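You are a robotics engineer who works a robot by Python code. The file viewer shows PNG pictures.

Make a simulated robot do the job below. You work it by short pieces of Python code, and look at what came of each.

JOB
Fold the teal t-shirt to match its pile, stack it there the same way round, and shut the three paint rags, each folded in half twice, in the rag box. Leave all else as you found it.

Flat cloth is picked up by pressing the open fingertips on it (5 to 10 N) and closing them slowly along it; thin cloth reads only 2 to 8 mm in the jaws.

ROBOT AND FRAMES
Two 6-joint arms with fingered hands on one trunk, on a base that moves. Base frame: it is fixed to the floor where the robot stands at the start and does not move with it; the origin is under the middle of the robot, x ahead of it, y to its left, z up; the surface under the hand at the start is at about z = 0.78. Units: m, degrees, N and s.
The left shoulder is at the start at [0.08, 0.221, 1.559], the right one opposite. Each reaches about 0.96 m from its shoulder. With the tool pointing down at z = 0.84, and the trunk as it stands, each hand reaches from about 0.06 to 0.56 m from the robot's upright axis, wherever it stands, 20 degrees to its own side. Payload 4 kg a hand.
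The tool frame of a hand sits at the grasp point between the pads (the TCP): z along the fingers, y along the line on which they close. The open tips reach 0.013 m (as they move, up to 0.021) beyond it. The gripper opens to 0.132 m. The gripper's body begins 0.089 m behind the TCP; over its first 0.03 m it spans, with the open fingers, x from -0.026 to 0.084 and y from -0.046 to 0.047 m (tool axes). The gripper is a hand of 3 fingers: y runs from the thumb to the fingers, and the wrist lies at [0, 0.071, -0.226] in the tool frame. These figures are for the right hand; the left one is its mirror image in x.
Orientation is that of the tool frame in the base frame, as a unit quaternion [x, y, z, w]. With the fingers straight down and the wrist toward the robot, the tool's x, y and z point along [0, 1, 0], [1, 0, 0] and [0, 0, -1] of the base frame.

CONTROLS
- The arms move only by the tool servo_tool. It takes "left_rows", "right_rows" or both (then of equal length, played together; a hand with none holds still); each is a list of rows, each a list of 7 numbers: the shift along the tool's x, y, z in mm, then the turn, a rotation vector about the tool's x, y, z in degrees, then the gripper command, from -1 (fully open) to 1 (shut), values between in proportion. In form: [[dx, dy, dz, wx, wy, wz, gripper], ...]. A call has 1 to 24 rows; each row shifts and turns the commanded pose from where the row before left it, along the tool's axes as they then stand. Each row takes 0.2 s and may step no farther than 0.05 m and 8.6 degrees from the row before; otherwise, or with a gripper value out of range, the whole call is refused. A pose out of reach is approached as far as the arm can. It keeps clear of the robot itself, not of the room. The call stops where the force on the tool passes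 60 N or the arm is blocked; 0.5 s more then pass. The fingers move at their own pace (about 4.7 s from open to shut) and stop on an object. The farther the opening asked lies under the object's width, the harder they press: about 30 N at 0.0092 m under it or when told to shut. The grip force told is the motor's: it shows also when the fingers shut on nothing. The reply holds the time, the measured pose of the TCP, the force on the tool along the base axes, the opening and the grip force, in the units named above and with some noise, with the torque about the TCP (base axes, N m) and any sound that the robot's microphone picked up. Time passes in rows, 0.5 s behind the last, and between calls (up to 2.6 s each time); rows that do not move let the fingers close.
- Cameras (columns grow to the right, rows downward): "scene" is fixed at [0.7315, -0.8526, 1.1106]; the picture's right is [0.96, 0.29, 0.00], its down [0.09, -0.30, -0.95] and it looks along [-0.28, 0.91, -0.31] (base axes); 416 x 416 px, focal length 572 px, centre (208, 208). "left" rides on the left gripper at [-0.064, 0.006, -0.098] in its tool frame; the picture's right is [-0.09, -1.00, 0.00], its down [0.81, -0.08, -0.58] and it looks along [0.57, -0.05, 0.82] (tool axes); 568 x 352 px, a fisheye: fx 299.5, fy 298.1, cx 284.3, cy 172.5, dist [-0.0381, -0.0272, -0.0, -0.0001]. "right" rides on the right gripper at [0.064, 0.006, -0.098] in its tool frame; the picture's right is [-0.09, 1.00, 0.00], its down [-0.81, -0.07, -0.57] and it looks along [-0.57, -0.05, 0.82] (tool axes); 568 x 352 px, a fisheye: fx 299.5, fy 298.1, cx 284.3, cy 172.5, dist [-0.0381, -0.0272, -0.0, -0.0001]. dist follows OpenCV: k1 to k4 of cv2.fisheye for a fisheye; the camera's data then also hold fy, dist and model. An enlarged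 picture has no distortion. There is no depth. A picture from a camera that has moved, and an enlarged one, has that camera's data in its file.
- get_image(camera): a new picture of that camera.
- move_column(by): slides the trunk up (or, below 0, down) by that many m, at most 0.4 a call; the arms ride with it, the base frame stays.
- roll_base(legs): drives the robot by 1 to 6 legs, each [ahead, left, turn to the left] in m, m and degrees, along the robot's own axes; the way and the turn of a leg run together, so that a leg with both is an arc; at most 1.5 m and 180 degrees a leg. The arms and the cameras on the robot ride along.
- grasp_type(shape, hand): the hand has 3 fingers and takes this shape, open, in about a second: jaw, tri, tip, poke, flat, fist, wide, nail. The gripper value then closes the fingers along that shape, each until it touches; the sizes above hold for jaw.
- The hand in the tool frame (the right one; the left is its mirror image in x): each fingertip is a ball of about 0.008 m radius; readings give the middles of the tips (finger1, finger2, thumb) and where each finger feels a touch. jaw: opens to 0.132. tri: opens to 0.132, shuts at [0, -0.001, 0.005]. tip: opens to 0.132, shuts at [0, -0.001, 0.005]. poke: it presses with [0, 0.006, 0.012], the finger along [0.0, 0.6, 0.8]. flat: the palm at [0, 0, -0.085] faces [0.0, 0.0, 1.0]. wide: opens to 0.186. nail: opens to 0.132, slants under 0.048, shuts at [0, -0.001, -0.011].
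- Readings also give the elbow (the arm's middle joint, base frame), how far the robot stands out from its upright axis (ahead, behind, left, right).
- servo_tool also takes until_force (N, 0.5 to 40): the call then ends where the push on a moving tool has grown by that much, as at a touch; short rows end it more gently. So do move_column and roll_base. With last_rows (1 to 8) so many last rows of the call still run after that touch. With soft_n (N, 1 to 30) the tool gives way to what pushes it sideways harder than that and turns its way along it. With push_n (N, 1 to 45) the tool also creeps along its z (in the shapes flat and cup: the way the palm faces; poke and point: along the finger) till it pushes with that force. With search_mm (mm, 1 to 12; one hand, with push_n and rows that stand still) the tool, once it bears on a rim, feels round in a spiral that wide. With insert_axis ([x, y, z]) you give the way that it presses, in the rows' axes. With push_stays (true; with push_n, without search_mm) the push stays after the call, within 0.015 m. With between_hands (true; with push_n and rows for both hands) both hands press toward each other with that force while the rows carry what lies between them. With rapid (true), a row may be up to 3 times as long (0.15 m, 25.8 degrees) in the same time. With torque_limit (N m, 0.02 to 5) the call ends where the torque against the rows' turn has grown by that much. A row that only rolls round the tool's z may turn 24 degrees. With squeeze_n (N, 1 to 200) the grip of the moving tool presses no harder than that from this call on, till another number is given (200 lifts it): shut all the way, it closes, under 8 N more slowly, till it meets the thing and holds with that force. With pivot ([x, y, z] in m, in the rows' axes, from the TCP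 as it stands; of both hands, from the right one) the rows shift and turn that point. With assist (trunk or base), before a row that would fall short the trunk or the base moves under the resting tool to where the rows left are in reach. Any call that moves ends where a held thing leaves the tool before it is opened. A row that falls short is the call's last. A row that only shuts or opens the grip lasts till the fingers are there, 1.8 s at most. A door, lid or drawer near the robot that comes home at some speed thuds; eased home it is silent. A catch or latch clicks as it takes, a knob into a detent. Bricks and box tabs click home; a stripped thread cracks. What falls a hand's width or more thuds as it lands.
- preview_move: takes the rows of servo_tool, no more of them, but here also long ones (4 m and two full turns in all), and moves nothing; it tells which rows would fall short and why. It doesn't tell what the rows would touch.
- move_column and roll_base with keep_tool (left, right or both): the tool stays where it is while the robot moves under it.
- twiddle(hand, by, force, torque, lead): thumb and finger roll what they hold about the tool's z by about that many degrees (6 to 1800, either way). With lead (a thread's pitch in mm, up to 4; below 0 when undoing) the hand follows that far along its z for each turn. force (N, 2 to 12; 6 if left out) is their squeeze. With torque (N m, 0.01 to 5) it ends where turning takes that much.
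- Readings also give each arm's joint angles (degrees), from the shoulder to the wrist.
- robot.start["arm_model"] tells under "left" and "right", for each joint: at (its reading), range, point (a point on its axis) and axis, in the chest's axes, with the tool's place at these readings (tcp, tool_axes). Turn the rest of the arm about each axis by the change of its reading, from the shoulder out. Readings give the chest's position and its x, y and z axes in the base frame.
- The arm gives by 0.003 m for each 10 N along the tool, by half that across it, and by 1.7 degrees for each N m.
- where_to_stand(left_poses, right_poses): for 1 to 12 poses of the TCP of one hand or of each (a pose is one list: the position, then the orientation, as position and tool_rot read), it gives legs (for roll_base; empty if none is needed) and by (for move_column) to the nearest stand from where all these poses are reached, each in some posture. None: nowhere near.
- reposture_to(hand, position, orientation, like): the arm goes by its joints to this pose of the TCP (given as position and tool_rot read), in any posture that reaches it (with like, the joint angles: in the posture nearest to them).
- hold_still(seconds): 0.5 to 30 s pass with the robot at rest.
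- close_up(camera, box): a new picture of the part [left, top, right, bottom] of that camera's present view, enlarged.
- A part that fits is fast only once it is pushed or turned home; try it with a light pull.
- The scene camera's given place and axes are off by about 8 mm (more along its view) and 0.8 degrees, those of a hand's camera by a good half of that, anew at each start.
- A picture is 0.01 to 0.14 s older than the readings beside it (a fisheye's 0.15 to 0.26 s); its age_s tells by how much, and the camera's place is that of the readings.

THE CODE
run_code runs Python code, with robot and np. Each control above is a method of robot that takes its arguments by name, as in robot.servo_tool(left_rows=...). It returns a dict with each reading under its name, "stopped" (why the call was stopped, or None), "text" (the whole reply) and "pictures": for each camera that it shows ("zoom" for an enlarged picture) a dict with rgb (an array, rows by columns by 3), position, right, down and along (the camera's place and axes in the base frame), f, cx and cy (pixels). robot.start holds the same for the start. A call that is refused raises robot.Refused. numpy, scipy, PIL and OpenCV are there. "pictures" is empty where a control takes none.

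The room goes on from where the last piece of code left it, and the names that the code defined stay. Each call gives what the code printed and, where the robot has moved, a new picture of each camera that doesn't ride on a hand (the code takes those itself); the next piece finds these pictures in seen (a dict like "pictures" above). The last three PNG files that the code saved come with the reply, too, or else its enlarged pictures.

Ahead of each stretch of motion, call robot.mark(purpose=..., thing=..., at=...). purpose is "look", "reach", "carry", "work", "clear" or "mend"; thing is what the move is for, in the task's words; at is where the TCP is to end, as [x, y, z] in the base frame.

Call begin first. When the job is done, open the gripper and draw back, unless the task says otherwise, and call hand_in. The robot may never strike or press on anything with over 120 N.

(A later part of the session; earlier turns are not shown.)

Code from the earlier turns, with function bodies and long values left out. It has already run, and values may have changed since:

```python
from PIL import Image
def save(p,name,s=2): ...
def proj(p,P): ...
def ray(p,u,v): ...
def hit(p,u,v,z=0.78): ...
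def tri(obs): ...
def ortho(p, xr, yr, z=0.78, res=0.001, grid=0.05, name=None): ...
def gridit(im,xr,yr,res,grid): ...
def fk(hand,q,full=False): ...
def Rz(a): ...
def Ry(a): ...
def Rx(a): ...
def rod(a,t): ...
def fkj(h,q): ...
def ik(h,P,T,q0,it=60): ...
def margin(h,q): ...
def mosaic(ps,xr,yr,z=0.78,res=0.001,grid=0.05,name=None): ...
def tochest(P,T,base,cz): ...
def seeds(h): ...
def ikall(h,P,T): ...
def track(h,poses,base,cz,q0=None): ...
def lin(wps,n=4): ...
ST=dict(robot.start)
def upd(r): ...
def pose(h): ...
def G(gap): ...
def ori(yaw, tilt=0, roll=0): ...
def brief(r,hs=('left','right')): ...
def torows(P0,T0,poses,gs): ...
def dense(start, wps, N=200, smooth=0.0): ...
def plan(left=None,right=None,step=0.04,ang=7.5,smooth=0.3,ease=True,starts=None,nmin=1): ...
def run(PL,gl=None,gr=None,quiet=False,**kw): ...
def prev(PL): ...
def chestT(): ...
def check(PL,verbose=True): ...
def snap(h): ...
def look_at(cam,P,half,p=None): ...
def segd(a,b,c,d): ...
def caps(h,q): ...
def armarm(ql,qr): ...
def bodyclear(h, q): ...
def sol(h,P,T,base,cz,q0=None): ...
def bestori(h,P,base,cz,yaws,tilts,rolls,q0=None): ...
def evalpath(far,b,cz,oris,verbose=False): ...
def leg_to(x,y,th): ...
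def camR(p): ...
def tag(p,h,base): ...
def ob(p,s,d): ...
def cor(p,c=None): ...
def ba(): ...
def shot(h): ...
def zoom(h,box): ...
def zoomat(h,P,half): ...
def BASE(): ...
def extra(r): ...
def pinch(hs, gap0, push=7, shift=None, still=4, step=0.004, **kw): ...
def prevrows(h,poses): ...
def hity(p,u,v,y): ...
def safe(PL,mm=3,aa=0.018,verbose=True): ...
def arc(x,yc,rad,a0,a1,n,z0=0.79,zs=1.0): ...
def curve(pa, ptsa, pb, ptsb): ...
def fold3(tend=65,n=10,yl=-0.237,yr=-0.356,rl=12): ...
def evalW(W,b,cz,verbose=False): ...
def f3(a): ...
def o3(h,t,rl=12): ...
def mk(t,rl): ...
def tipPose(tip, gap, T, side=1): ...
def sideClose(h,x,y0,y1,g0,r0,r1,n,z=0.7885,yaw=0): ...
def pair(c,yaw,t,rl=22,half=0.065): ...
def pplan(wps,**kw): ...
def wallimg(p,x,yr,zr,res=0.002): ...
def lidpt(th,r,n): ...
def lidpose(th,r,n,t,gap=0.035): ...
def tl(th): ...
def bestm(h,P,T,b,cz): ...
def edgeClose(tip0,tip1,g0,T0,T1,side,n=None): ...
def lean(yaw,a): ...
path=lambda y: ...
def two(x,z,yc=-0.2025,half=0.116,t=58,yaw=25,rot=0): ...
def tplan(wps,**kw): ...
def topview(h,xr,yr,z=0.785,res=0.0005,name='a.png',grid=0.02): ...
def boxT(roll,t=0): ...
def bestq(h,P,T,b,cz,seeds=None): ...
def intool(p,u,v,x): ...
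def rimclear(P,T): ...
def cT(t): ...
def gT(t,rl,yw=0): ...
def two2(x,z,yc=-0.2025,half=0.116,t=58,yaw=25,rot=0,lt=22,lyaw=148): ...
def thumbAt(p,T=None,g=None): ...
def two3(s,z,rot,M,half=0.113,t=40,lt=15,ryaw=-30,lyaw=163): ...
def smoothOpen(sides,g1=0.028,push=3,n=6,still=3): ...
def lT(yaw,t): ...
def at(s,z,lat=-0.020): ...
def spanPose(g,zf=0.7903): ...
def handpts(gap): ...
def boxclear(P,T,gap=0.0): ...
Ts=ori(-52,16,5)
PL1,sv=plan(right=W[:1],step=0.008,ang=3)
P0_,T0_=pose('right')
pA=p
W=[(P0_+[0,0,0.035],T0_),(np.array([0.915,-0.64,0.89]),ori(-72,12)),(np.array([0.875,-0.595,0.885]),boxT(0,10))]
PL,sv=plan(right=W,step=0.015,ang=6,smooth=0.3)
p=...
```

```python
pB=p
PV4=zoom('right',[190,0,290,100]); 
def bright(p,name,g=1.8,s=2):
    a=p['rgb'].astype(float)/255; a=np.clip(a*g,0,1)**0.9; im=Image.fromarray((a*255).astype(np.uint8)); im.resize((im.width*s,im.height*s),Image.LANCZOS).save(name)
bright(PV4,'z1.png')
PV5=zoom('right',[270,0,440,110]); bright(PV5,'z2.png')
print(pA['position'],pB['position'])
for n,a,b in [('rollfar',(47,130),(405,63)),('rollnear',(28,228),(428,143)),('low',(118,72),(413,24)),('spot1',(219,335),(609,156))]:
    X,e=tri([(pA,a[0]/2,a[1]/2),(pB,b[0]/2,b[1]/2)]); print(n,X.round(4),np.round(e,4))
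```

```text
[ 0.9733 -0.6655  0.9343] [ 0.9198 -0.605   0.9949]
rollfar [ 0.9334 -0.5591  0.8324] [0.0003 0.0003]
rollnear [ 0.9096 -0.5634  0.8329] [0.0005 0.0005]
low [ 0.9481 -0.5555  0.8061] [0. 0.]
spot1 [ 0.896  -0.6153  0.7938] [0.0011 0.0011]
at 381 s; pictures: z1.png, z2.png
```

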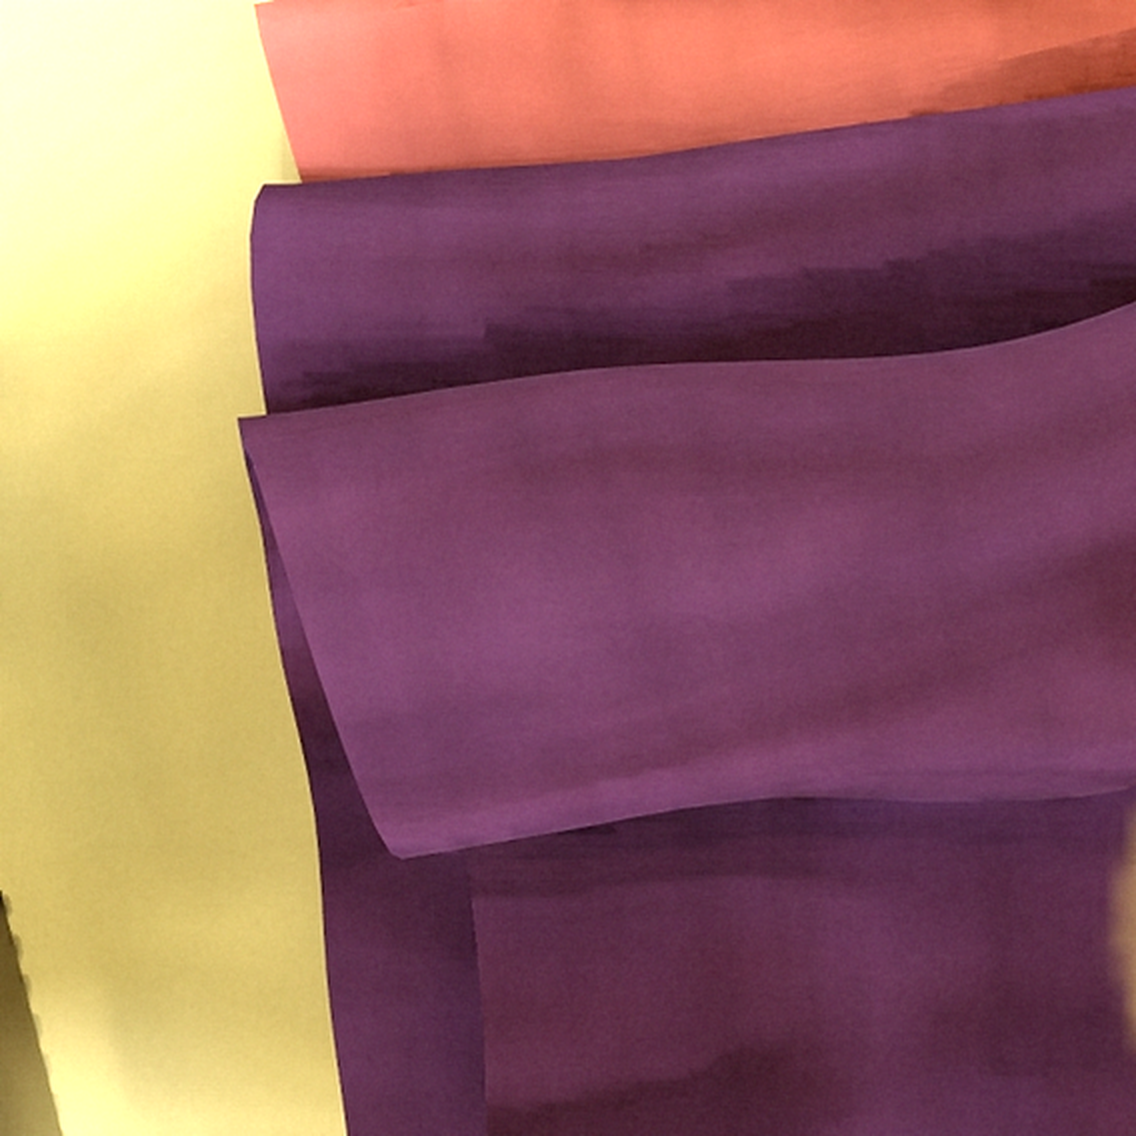

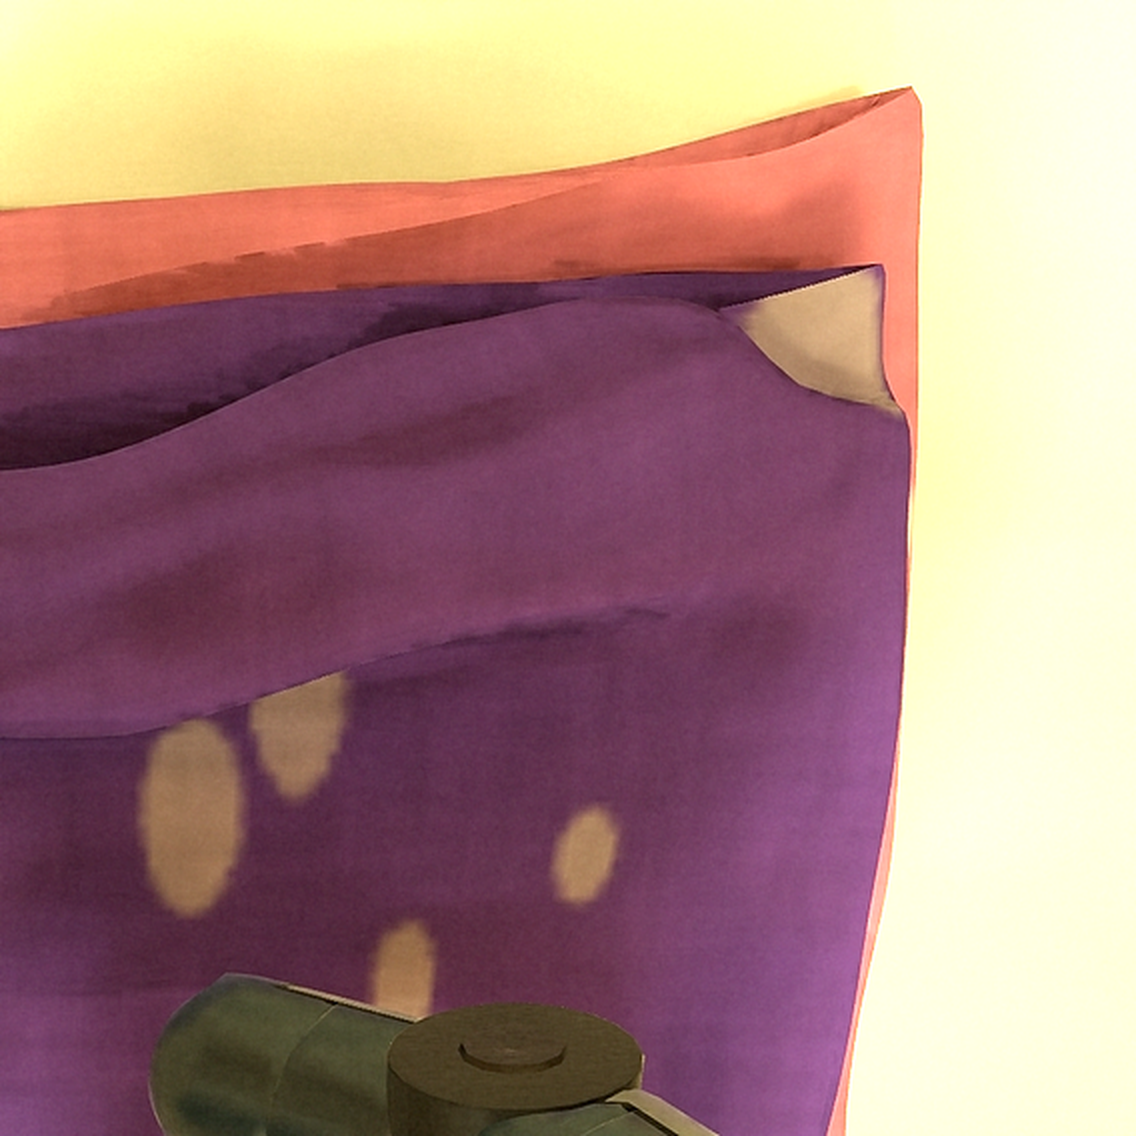

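```python
Tq=boxT(3,10)
W=[(np.array([0.880,-0.594,0.832]),Tq),(np.array([0.905,-0.594,0.825]),Tq),(np.array([0.940,-0.593,0.822]),Tq),(np.array([0.942,-0.593,0.815]),Tq)]
print([round(boxclear(*w,0.025),3) for w in W])
PL,sv=plan(right=W,step=0.008,ang=4,smooth=0.3)
if safe(PL):
    robot.mark(purpose='mend',thing='purple paint rag',at=[0.942,-0.593,0.815])
    run(PL,gr=G(0.025))
    p=shot('right'); save(p,'r0.png')
```

```text
[0.016, 0.017, 0.017, 0.017]
right rows 16 min margin 22 bad [] end q [  7.  31.   0.  46.  45. -79.  68.]
arm-arm min 0.322 at 0
t=384.6 stopped=None
  right p=[0.942, -0.5933, 0.8155] F=[-0.3, -0.6, 1.4] gap=0.0253 gf=0.0 q=[7.1, 29.4, 0.0, 48.8, 44.8, -79.3, 69.2]
at 385 s; pictures: scene, r0.png
```

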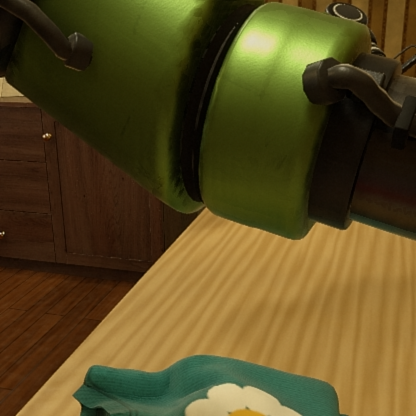

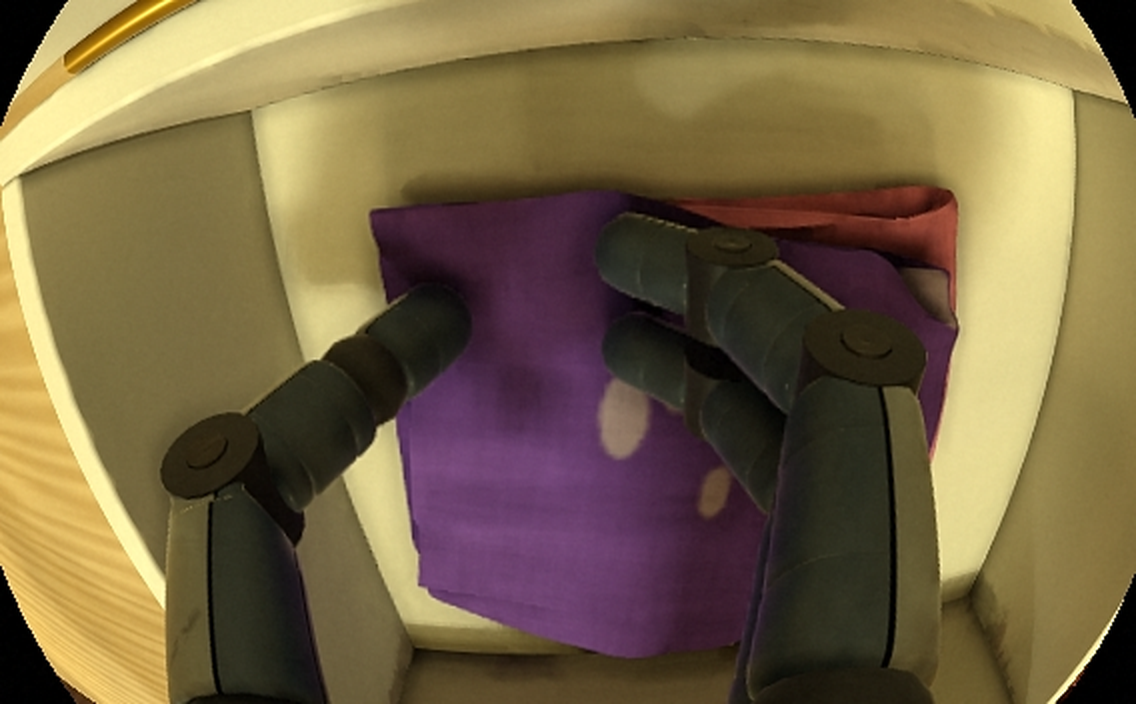

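```python
P0_,T0_=pose('right')
W=[(P0_+[-0.002,0,0.04],T0_),(np.array([0.895,-0.60,0.93]),boxT(0,14))]
PL,sv=plan(right=W,step=0.025,ang=6,smooth=0.3)
if safe(PL):
    robot.mark(purpose='clear',thing='purple paint rag',at=[0.895,-0.60,0.93])
    run(PL,gr=[G(0.025) if s<1 else G(0.045) for s in sv])
    p=shot('right'); save(p,'r0.png')
    m=topview('right',(0.79,1.0),(-0.76,-0.52),z=0.81,res=0.0003,name='a.png')
```

```text
right rows 7 min margin 19 bad [] end q [  8.  17.   0.  87.  42. -96.  84.]
arm-arm min 0.322 at 0
t=386.5 stopped=None
  right p=[0.8954, -0.6001, 0.9297] F=[0.4, -1.1, 0.3] gap=0.0428 gf=0.1 q=[7.5, 16.2, 0.0, 88.2, 41.9, -95.7, 83.9]
at 387 s; pictures: scene, r0.png, a.png
```

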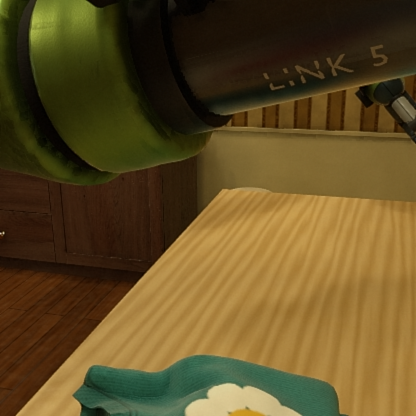

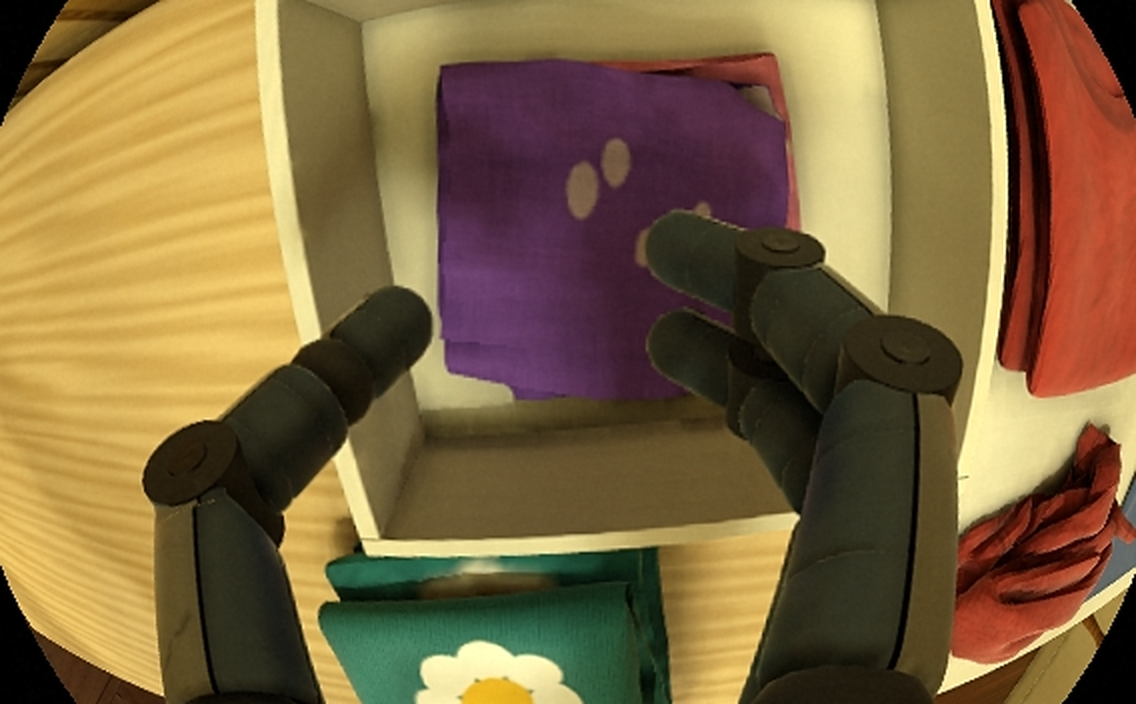

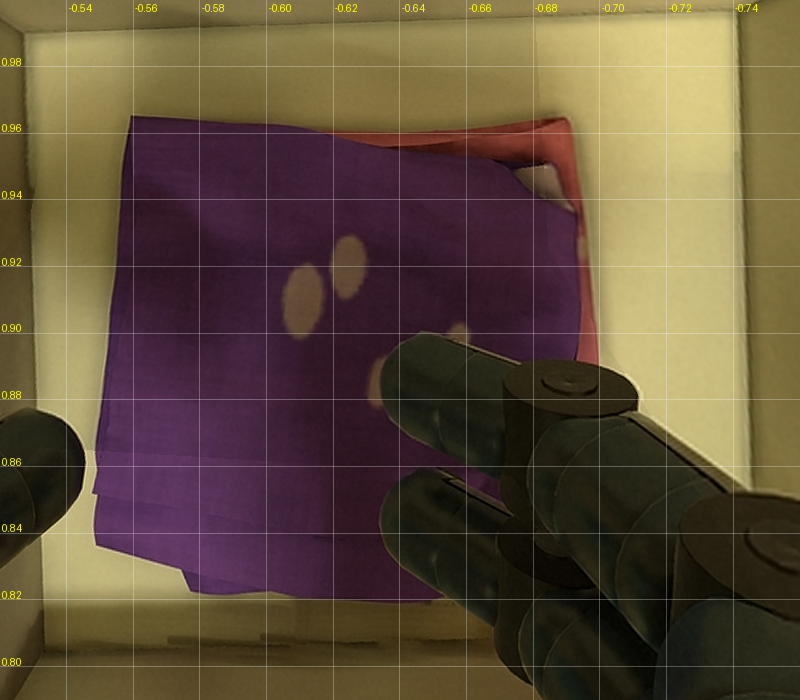

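```python
print(BASE(), ST['chest position'], ST['left_joint angles'])
pl=shot('left')
O1=zoom('left',[165,0,370,115]); save(O1,'z1.png')
O2=zoom('left',[170,0,285,110]); save(O2,'z2.png')
```

```text
(np.float64(0.2833), np.float64(-0.394), 0.6) [0.2833, -0.394, 1.4507] [49.7, 9.8, 0.0, 87.8, 58.6, -101.9, 39.5]
at 387 s; pictures: z1.png, z2.png
```

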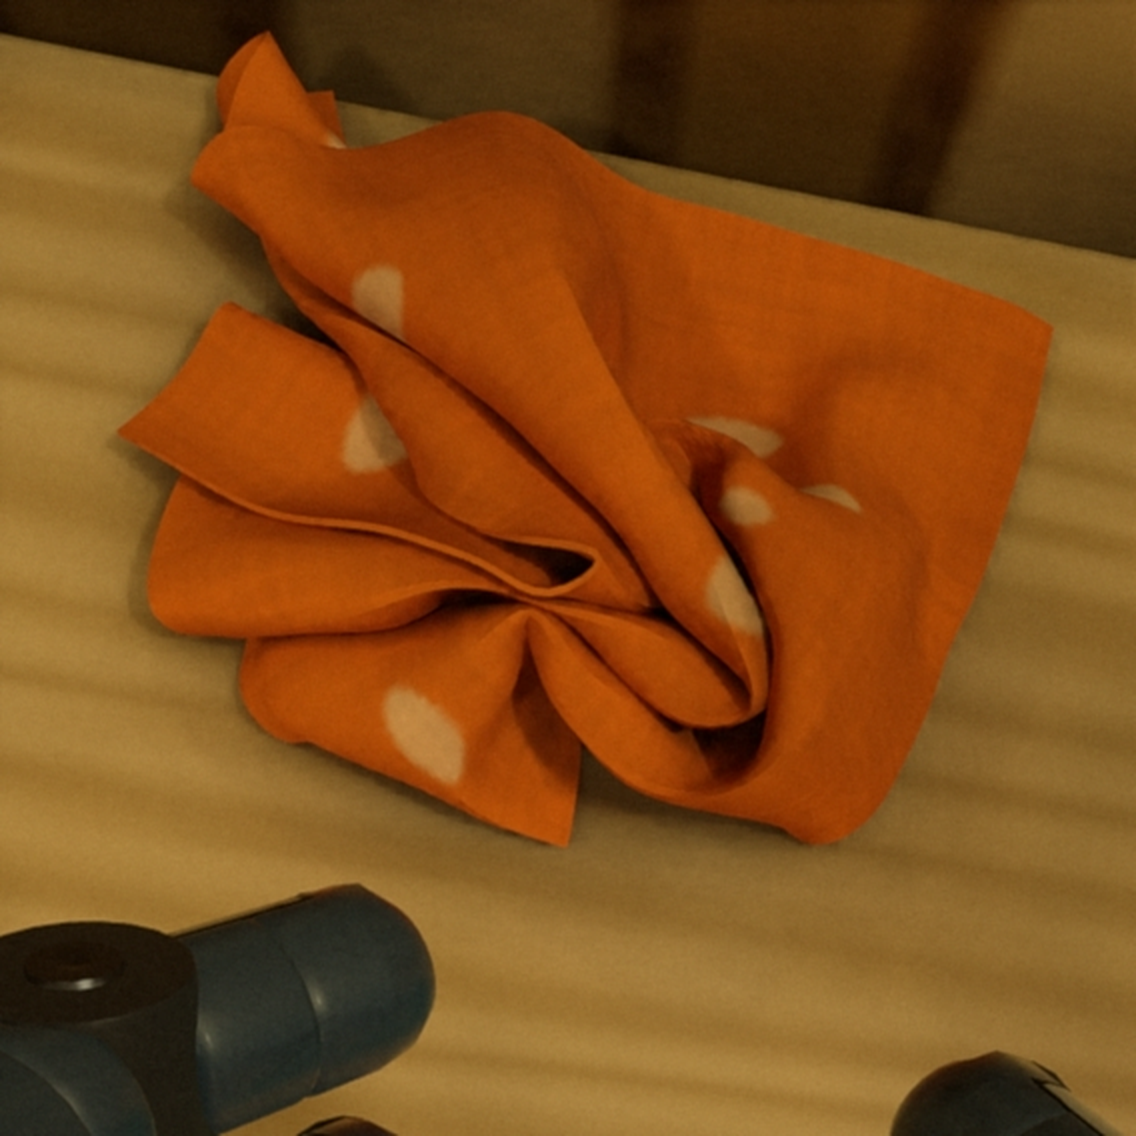

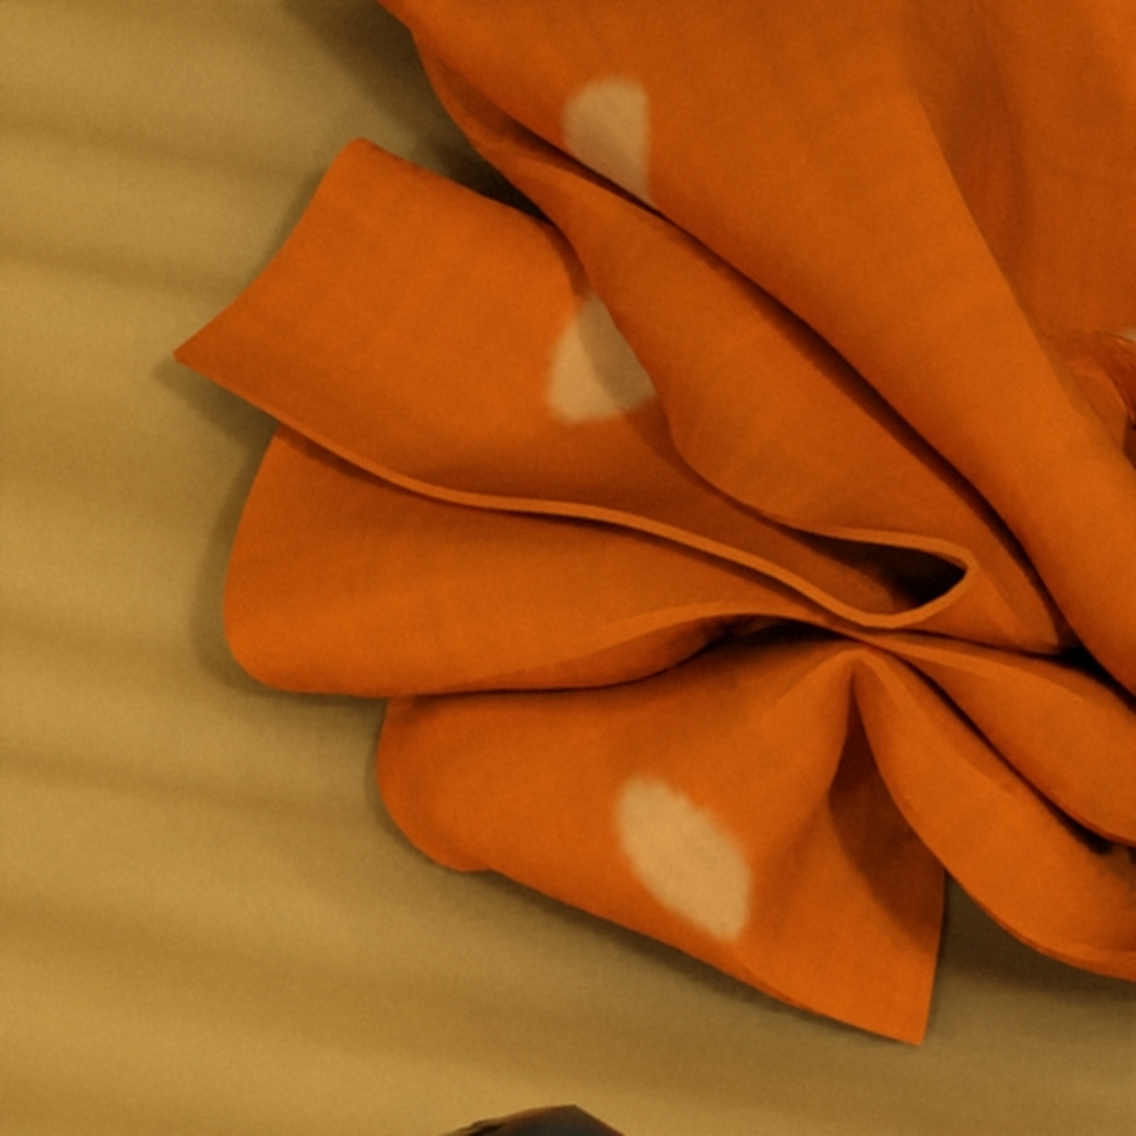

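```python
for n,(u,v) in dict(L=(120,433),L2=(227,303),N=(566,846),F=(1053,328),hem=(270,512),loop=(596,558)).items():
    print(n,[hit(O1,u/2,v/2,z).round(3) for z in (0.783,0.80,0.82)])
print(ST['trunk travel left (down, up)'], ST['stands out'])
for b in [(0.197,-0.218,0),(0.28,-0.218,0),(0.28,-0.10,0),(0.24,-0.10,0)]:
    print(b,[ [bestm('left',np.array(P),T,b,cz) for cz in (1.45,1.38)] for P,T in [((0.95,0.21,0.80),ori(90,45)),((0.95,0.21,0.80),ori(20,55)),((0.90,0.12,0.79),ori(90,40)),((0.90,0.12,0.79),ori(20,55)),((0.88,0.17,0.88),ori(90,40))]])
```

```text
L [array([0.949, 0.215, 0.783]), array([0.939, 0.208, 0.8  ]), array([0.926, 0.2  , 0.82 ])]
L2 [array([0.982, 0.199, 0.783]), array([0.969, 0.194, 0.8  ]), array([0.954, 0.187, 0.82 ])]
N [array([0.881, 0.116, 0.783]), array([0.875, 0.115, 0.8  ]), array([0.867, 0.115, 0.82 ])]
F [array([1.016, 0.028, 0.783]), array([1.001, 0.033, 0.8  ]), array([0.983, 0.04 , 0.82 ])]
hem [array([0.939, 0.184, 0.783]), array([0.929, 0.179, 0.8  ]), array([0.917, 0.173, 0.82 ])]
loop [array([0.943, 0.118, 0.783]), array([0.932, 0.118, 0.8  ]), array([0.92 , 0.117, 0.82 ])]
[-0.703, 0.137] [0.67, 0.29, 0.63, 0.34]
(0.197, -0.218, 0) [[-24, -14], [-11, 23], [16, 42], [29, 42], [36, 29]]
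(0.28, -0.218, 0) [[15, 36], [32, 37], [44, 37], [48, 36], [29, 22]]
(0.28, -0.1, 0) [[38, 44], [45, 38], [52, 48], [49, 40], [40, 32]]
(0.24, -0.1, 0) [[23, 46], [33, 41], [44, 50], [48, 41], [42, 34]]
at 387 s; pictures: none, as the robot has not moved
```

```python
robot.mark(purpose='reach',thing='orange paint rag',at=[0.865,0.185,0.875])
r=upd(robot.roll_base(legs=[leg_to(0.28,-0.218,0)],keep_tool='left')); brief(r,['left','right']); print(BASE(),ST['chest position'])
PL,sv=plan(left=[(np.array([0.865,0.185,0.875]),ori(80,48))],step=0.025,ang=6)
if safe(PL):
    run(PL,gl=G(0.03))
    pl2=shot('left'); save(pl2,'l0.png')
    O3=zoomat('left',[0.93,0.17,0.80],110); save(O3,'z1.png')
```

```text
t=390.9 stopped=None
  left p=[0.8006, 0.0992, 0.9308] F=[1.3, 0.2, 0.6] gap=0.0404 gf=0.1 q=[30.3, -8.0, 0.0, 108.0, 56.3, -86.5, 52.2]
  right p=[0.8925, -0.4293, 0.9298] F=[0.3, -0.9, 0.3] gap=0.0428 gf=0.2 q=[7.5, 16.2, 0.0, 88.2, 41.9, -95.7, 83.9]
(np.float64(0.2824), np.float64(-0.217), 0.1) [0.2824, -0.217, 1.4507]
left rows 6 min margin 27 bad [] end q [ 36.   8.   0.  81.  53. -87.  24.]
arm-arm min 0.322 at 0
t=392.5 stopped=None
  left p=[0.8647, 0.1849, 0.8752] F=[1.4, -0.2, 0.7] gap=0.0293 gf=0.0 q=[36.2, 7.0, 0.0, 81.5, 53.7, -87.4, 24.4]
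at 393 s; pictures: scene, l0.png, z1.png
```

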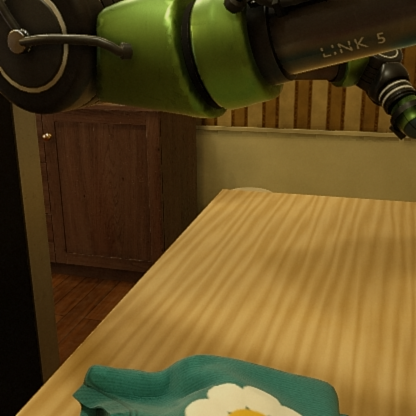

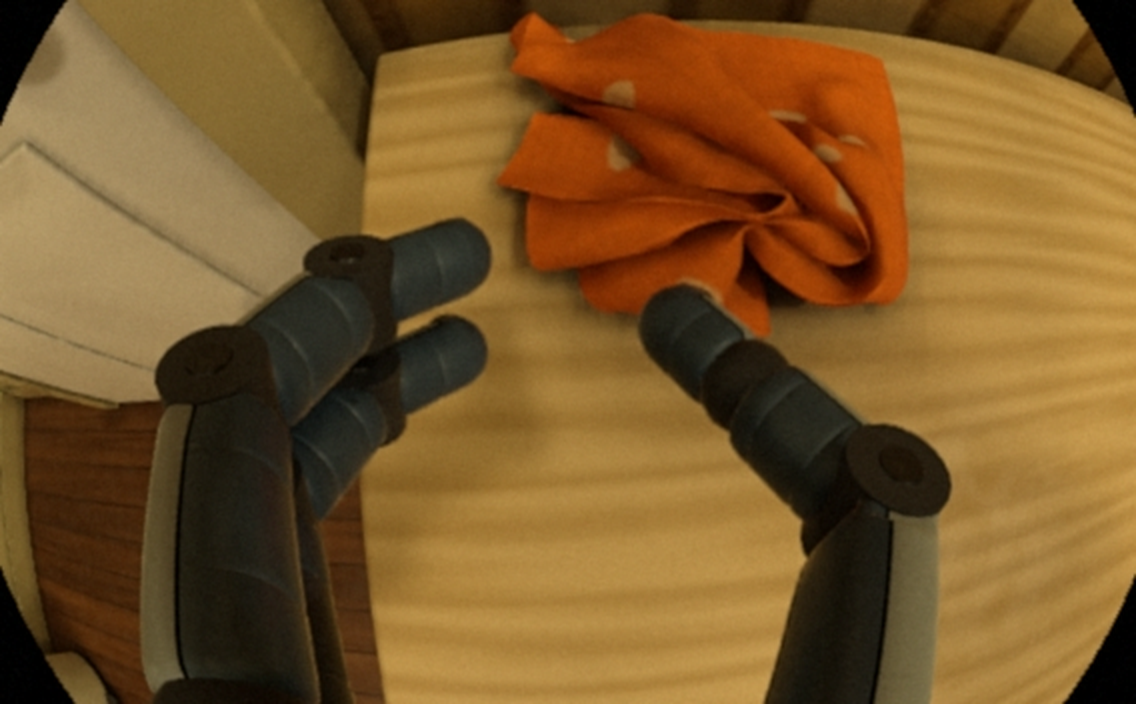

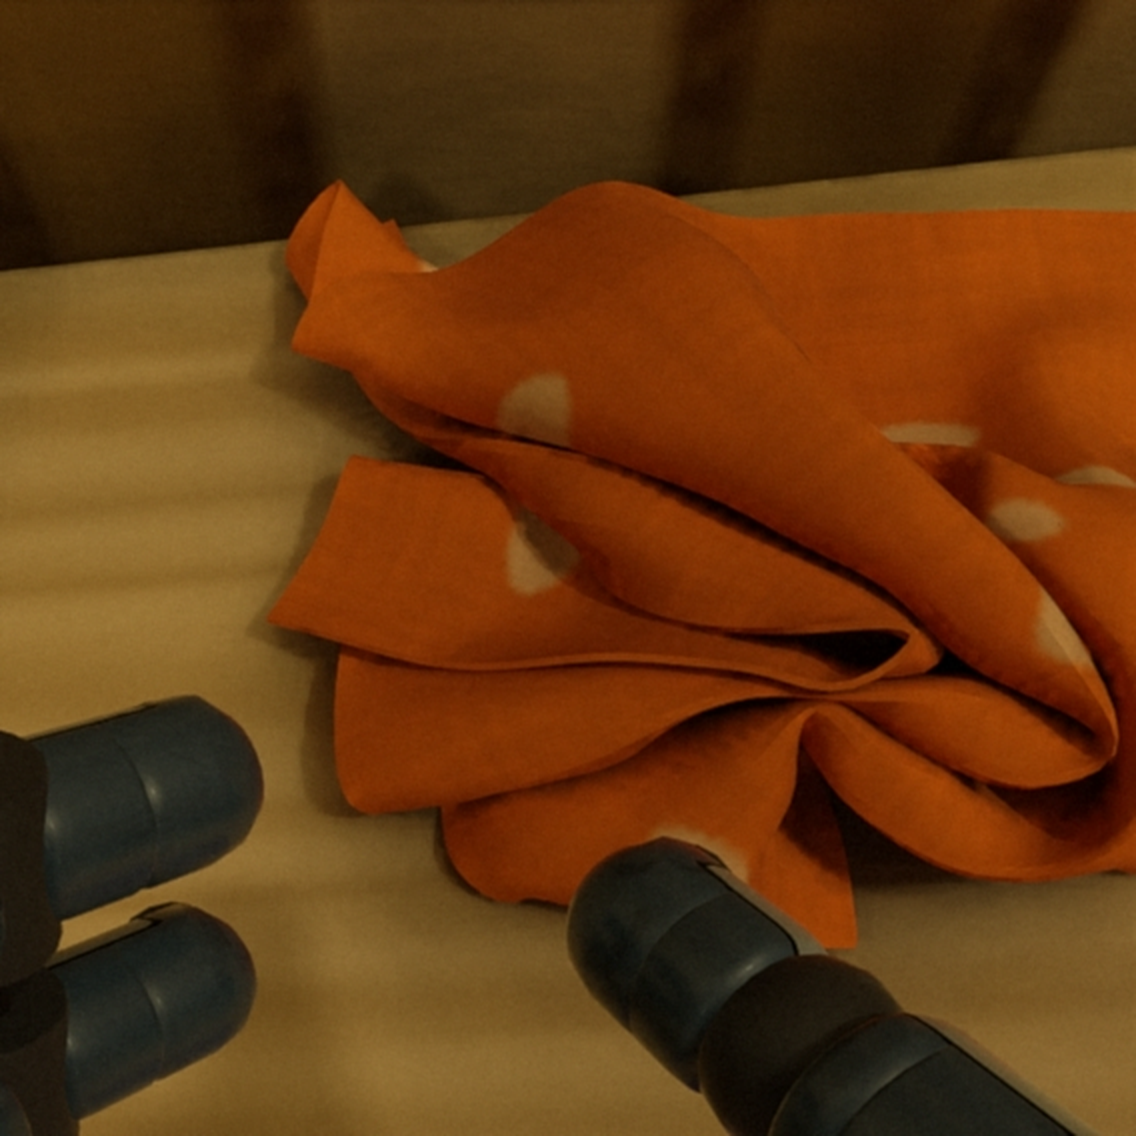

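```python
print(O1['position'],O3['position'])
for n,a,b in [('L',(120,433),(269,620)),('L2',(227,303),(351,457)),('N',(566,846),(856,948)),('loop',(596,558),(915,631)),('lobe',(160,618),(352,810)),('cross',(181,475),(341,646)),('far',(267,32),(340,181)),('far2',(332,91),(393,219)),('apex',(528,612),(806,716)),('spotL',(352,470),(522,592))]:
    X,e=tri([(O1,a[0]/2,a[1]/2),(O3,b[0]/2,b[1]/2)]); print(n,X.round(4),np.round(e,4))
print(tri([(O1,1053/2,328/2),(pl2,882/2,58/2)]))
O4=zoomat('left',[0.945,0.195,0.795],40); save(O4,'z1.png')
```

```text
[0.7838 0.112  1.0437] [0.8366 0.181  0.9871]
L [0.9509 0.2157 0.7807] [0. 0.]
L2 [0.9807 0.1989 0.7844] [0.0001 0.0001]
N [0.8834 0.1158 0.7766] [0.0003 0.0003]
loop [0.9171 0.1173 0.8253] [0.0001 0.0001]
lobe [0.9132 0.2013 0.7812] [0.0006 0.0006]
cross [0.9444 0.2025 0.781 ] [0. 0.]
far [1.0323 0.1979 0.7944] [0.0001 0.0001]
far2 [1.0413 0.1891 0.7752] [0.0002 0.0002]
apex [0.9133 0.1286 0.809 ] [0.0007 0.0007]
spotL [0.9506 0.1691 0.7843] [0.0001 0.0001]
(array([1.023 , 0.0255, 0.7762]), [0.0006390265581127668, 0.000639026558112661])
at 393 s; pictures: z1.png
```

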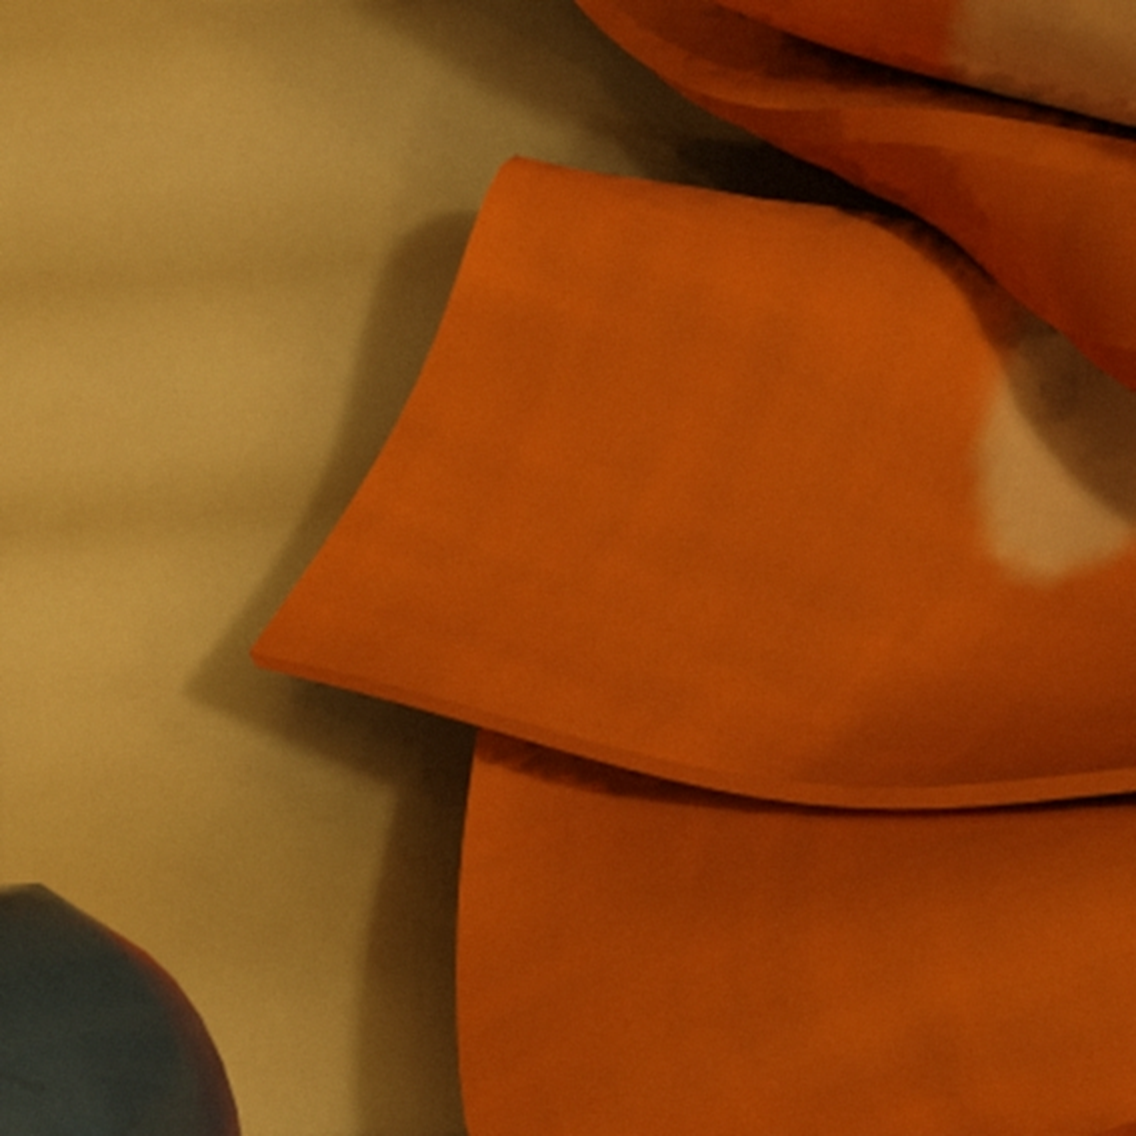

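```python
A=[(528,612),(535,660),(555,710),(582,745),(630,785),(690,808)]
B=[(806,716),(803,745),(825,785),(870,828),(930,865),(1000,880),(1080,878)]
print('right fold rim'); curve(O1,[(u/2,v/2) for u,v in A],O3,[(u/2,v/2) for u,v in B])
A=[(181,475),(230,497),(280,515),(340,522),(400,533),(460,558),(520,590)]
B=[(269,620),(341,646),(420,664),(500,668),(600,658),(700,665),(780,680),(830,689),(880,672)]
print('L hem'); curve(O1,[(u/2,v/2) for u,v in A],O3,[(u/2,v/2) for u,v in B])
m=mosaic([O1],(0.85,1.06),(0.0,0.24),z=0.783,res=0.00025,grid=0.01,name='a.png')
for u,v in [(379,55),(367,150),(362,230),(360,450),(372,580),(386,700)]: print(hit(pl2,u/2,v/2,0.78).round(4))
for u,v in [(293,2),(260,90),(228,200),(205,315)]: print(hit(pl,u/2,v/2,0.78).round(4))
```

```text
right fold rim
[0.9133 0.1286 0.809 ] 0.0007
[0.9101 0.1264 0.7993] 0.0001
[0.9012 0.1213 0.7989] 0.0001
[0.8756 0.1147 0.8424] 0.0
[0.8889 0.1052 0.8   ] 0.0
[0.9245 0.0865 0.7097] 0.0
L hem
[0.9444 0.2025 0.781 ] 0.0
[1.0127 0.2285 0.6631] 0.0
[0.9301 0.1777 0.7978] 0.0
[0.9248 0.1643 0.8081] 0.0
[0.9172 0.1512 0.8211] 0.0
[0.9087 0.1392 0.8314] 0.0
[0.9401 0.1335 0.7703] 0.0
[1.0326 0.2747 0.78  ]
[0.9757 0.2735 0.78  ]
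[0.9368 0.272  0.78  ]
[0.8486 0.2697 0.78  ]
[0.7994 0.2673 0.78  ]
[0.7492 0.2669 0.78  ]
[0.9926 0.2718 0.78  ]
[0.9288 0.2682 0.78  ]
[0.8641 0.2652 0.78  ]
[0.805  0.2627 0.78  ]
at 393 s; pictures: a.png
```

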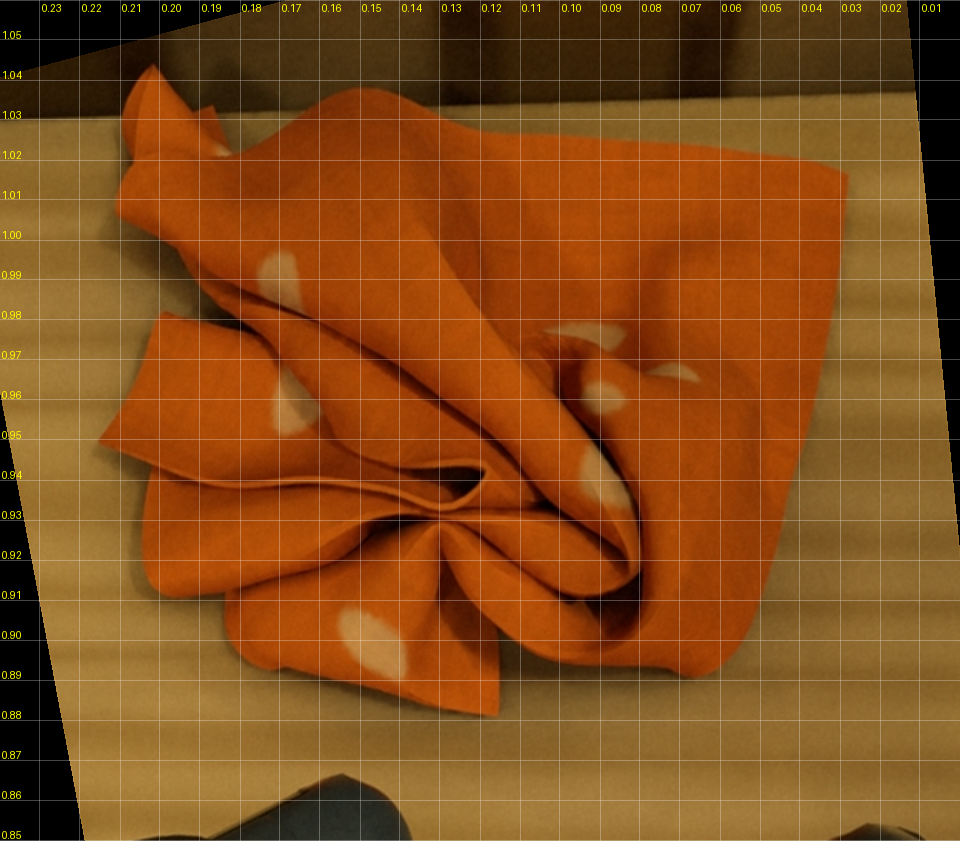

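```python
def ltips(P,T,gap):
    a=gap/2+0.008
    return np.array([P+T@np.array(v) for v in ([0.012,a,0.005],[-0.012,a,0.005],[0,-a,0.004])])
gD=0.012
for yaw,t,r in [(70,18,0),(70,18,6),(70,18,-4),(72,14,2),(72,20,2)]:
    T=ori(yaw,t,r); P,_=tipPose([0.899,0.138,0.790],gD,T,-1); print(yaw,t,r,ltips(P,T,gD).round(4).tolist(),bestq('left',P,T,BASE(),1.4507)[:1])
TD=ori(72,18,2)
for x in (0.66,0.72):
    T=Rz(-115)@TD; P,_=tipPose([x,0.258,0.790],gD,T,-1); print(x,bestq('left',P,T,BASE(),1.4507))
    T=Rz(-63)@ori(0,45); print('  grasp',bestq('left',np.array([x-0.005,0.27,0.782]),T,BASE(),1.4507))
print([ (j['range']) for j in robot.start['arm_model']['left']['joints']] if 'joints' in robot.start['arm_model']['left'] else robot.start['arm_model']['left'].keys())
```

```text
70 18 0 [[0.8977, 0.1684, 0.7885], [0.9191, 0.1602, 0.7955], [0.899, 0.138, 0.79]] [(26, (np.int64(23), np.int64(30), np.int64(0), np.int64(44), np.int64(34), np.int64(-89), np.int64(36)))]
70 18 6 [[0.8977, 0.1684, 0.7917], [0.9191, 0.1595, 0.7978], [0.899, 0.138, 0.79]] [(27, (np.int64(21), np.int64(27), np.int64(0), np.int64(50), np.int64(29), np.int64(-88), np.int64(39)))]
70 18 -4 [[0.8977, 0.1682, 0.7864], [0.9191, 0.1605, 0.7939], [0.899, 0.138, 0.79]] [(23, (np.int64(25), np.int64(33), np.int64(0), np.int64(39), np.int64(37), np.int64(-90), np.int64(33)))]
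72 14 2 [[0.8966, 0.1684, 0.7894], [0.9187, 0.1608, 0.7947], [0.899, 0.138, 0.79]] [(26, (np.int64(22), np.int64(32), np.int64(0), np.int64(42), np.int64(32), np.int64(-89), np.int64(40)))]
72 20 2 [[0.8967, 0.1684, 0.7892], [0.9182, 0.1607, 0.7967], [0.899, 0.138, 0.79]] [(27, (np.int64(23), np.int64(27), np.int64(0), np.int64(50), np.int64(34), np.int64(-88), np.int64(37)))]
0.66 [(11, (np.int64(34), np.int64(15), np.int64(0), np.int64(68), np.int64(-30), np.int64(-104), np.int64(-85)))]
  grasp [(33, (np.int64(56), np.int64(11), np.int64(0), np.int64(69), np.int64(4), np.int64(-82), np.int64(-119)))]
0.72 [(14, (np.int64(30), np.int64(25), np.int64(0), np.int64(53), np.int64(-28), np.int64(-101), np.int64(-80)))]
  grasp [(36, (np.int64(50), np.int64(17), np.int64(0), np.int64(60), np.int64(5), np.int64(-79), np.int64(-114)))]
dict_keys(['at', 'range', 'point', 'axis', 'slides', 'tcp', 'tool_axes'])
at 393 s; pictures: none, as the robot has not moved
```

```python
TD=ori(72,18,2); c0=np.array([0.899,0.138,0.790])
Pd,_=tipPose(c0,gD,TD,-1)
W=[(Pd-0.04*TD[:,2]+[-0.004,0,0],TD),(Pd-0.008*TD[:,2],TD)]
PL,sv=plan(left=W,step=0.015,ang=6,smooth=0.3)
if safe(PL):
    robot.mark(purpose='reach',thing='orange paint rag',at=[float(v) for v in Pd])
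    run(PL,gl=G(gD))
    r=upd(robot.servo_tool(left_rows=[[0,0,0,0,0,0,G(gD)]]*4,push_n=4)); brief(r,['left']); extra(r); print(ST['left_fingertips'],ST.get('left_touch'))
    p=shot('left'); save(p,'l0.png')
```

```text
left rows 9 min margin 18 bad [] end q [ 23.  27.   0.  51.  34. -91.  40.]
arm-arm min 0.322 at 8
t=394.8 stopped=None
  left p=[0.8999, 0.1513, 0.8031] F=[0.7, 0.1, 0.4] gap=0.012 gf=0.1 q=[22.8, 26.7, 0.0, 52.1, 33.4, -91.1, 39.8]
t=396.0 stopped=None
  left p=[0.9012, 0.1518, 0.7985] F=[0.5, -0.5, 1.3] gap=0.0124 gf=0.0 q=[22.8, 27.4, 0.0, 50.1, 33.4, -90.1, 39.1]
  >> ['stops so far: 1']
[[-0.0121, 0.0145, 0.0048], [0.0114, 0.0135, 0.0039], [0.0003, -0.0151, 0.0042]] [None, None, [-0.002, -0.0271, 0.0147]]
at 396 s; pictures: scene, l0.png
```

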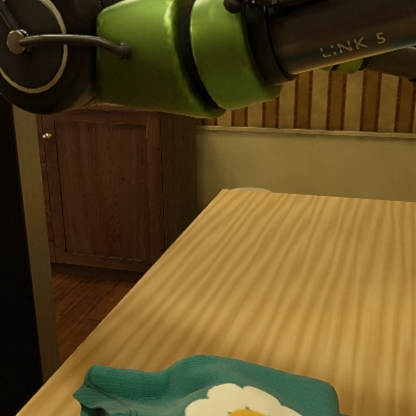

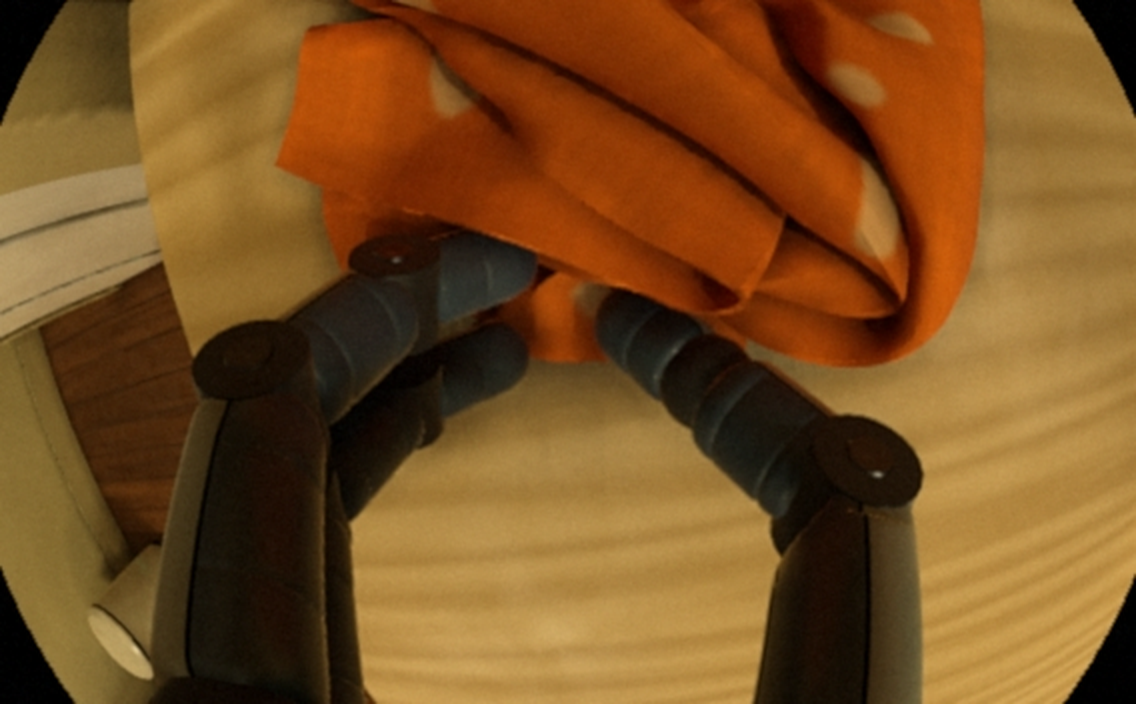

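```python
P0_,T0_=pose('left'); th0=ltips(P0_,T0_,gD)[2]; zt=th0[2]
W=[tipPose([x,y,zt],gD,Rz(a)@TD,-1) for x,y,a in [(0.845,0.138,-28),(0.78,0.165,-68),(0.738,0.205,-100),(0.72,0.245,-115)]]
PL,sv=plan(left=W,step=0.016,ang=6.5,smooth=0.5)
PL['left']=[(P0_,T0_)]*3+PL['left']
if safe(PL):
    robot.mark(purpose='work',thing='orange paint rag',at=[float(v) for v in W[-1][0]])
    r=run(PL,gl=G(gD),push_n=4); extra(r); print(ST.get('left_touch'), ltips(*pose('left'),gD).round(4))
    p=shot('left'); save(p,'l0.png')
```

```text
left rows 23 min margin 1 bad [] end q [  29.   23.    0.   57.  -27. -103.  -79.]
arm-arm min 0.322 at 0
NOT SAFE ['every row is in reach'] [0.322 0.322 0.322 0.322 0.322 0.322 0.322 0.322 0.322 0.322 0.322 0.322 0.322 0.322 0.322 0.322 0.322 0.322 0.322 0.322 0.322 0.322 0.322]
at 396 s; pictures: scene
```

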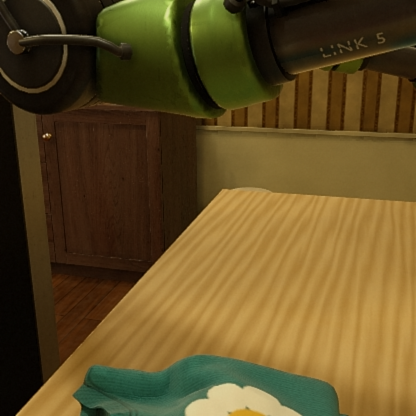

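```python
o=check(PL,False)['left']; print(np.round(np.array(o)[::2]).astype(int))
for wp in ([(0.86,0.145,-35),(0.82,0.17,-72),(0.785,0.21,-100),(0.765,0.247,-115)],[(0.87,0.14,-35),(0.835,0.16,-72),(0.80,0.205,-100),(0.785,0.248,-115)]):
    W=[tipPose([x,y,zt],gD,Rz(a)@TD,-1) for x,y,a in wp]
    PL,sv=plan(left=W,step=0.016,ang=6.5,smooth=0.5); safe(PL)
for x in (0.765,0.785): print(bestq('left',np.array([x-0.005,0.272,0.782]),Rz(-63)@ori(0,45),BASE(),1.4507))
```

```text
[[  23   28    0   49   33  -89   39]
 [  23   28    0   49   33  -89   39]
 [  23   27    0   50   31  -95   31]
 [  24   27    0   51   26 -102   20]
 [  25   26    0   51   21 -107    7]
 [  26   27    0   51   14 -111   -5]
 [  26   26    0   51    6 -113  -18]
 [  26   26    0   52   -2 -114  -32]
 [  27   25    0   53  -10 -113  -45]
 [  27   24    0   55  -17 -111  -58]
 [  28   23    0   56  -23 -107  -70]
 [  29   23    0   57  -27 -103  -79]]
left rows 19 min margin 9 bad [] end q [ 27.  33.   0.  41. -26. -98. -75.]
arm-arm min 0.322 at 0
left rows 20 min margin 8 bad [] end q [ 26.  39.   0.  29. -25. -94. -72.]
arm-arm min 0.322 at 0
[(34, (np.int64(46), np.int64(24), np.int64(0), np.int64(50), np.int64(5), np.int64(-75), np.int64(-110))), (33, (np.int64(46), np.int64(24), np.int64(0), np.int64(49), np.int64(5), np.int64(-75), np.int64(-110)))]
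[(28, (np.int64(44), np.int64(28), np.int64(0), np.int64(44), np.int64(5), np.int64(-73), np.int64(-109)))]
at 396 s; pictures: scene
```

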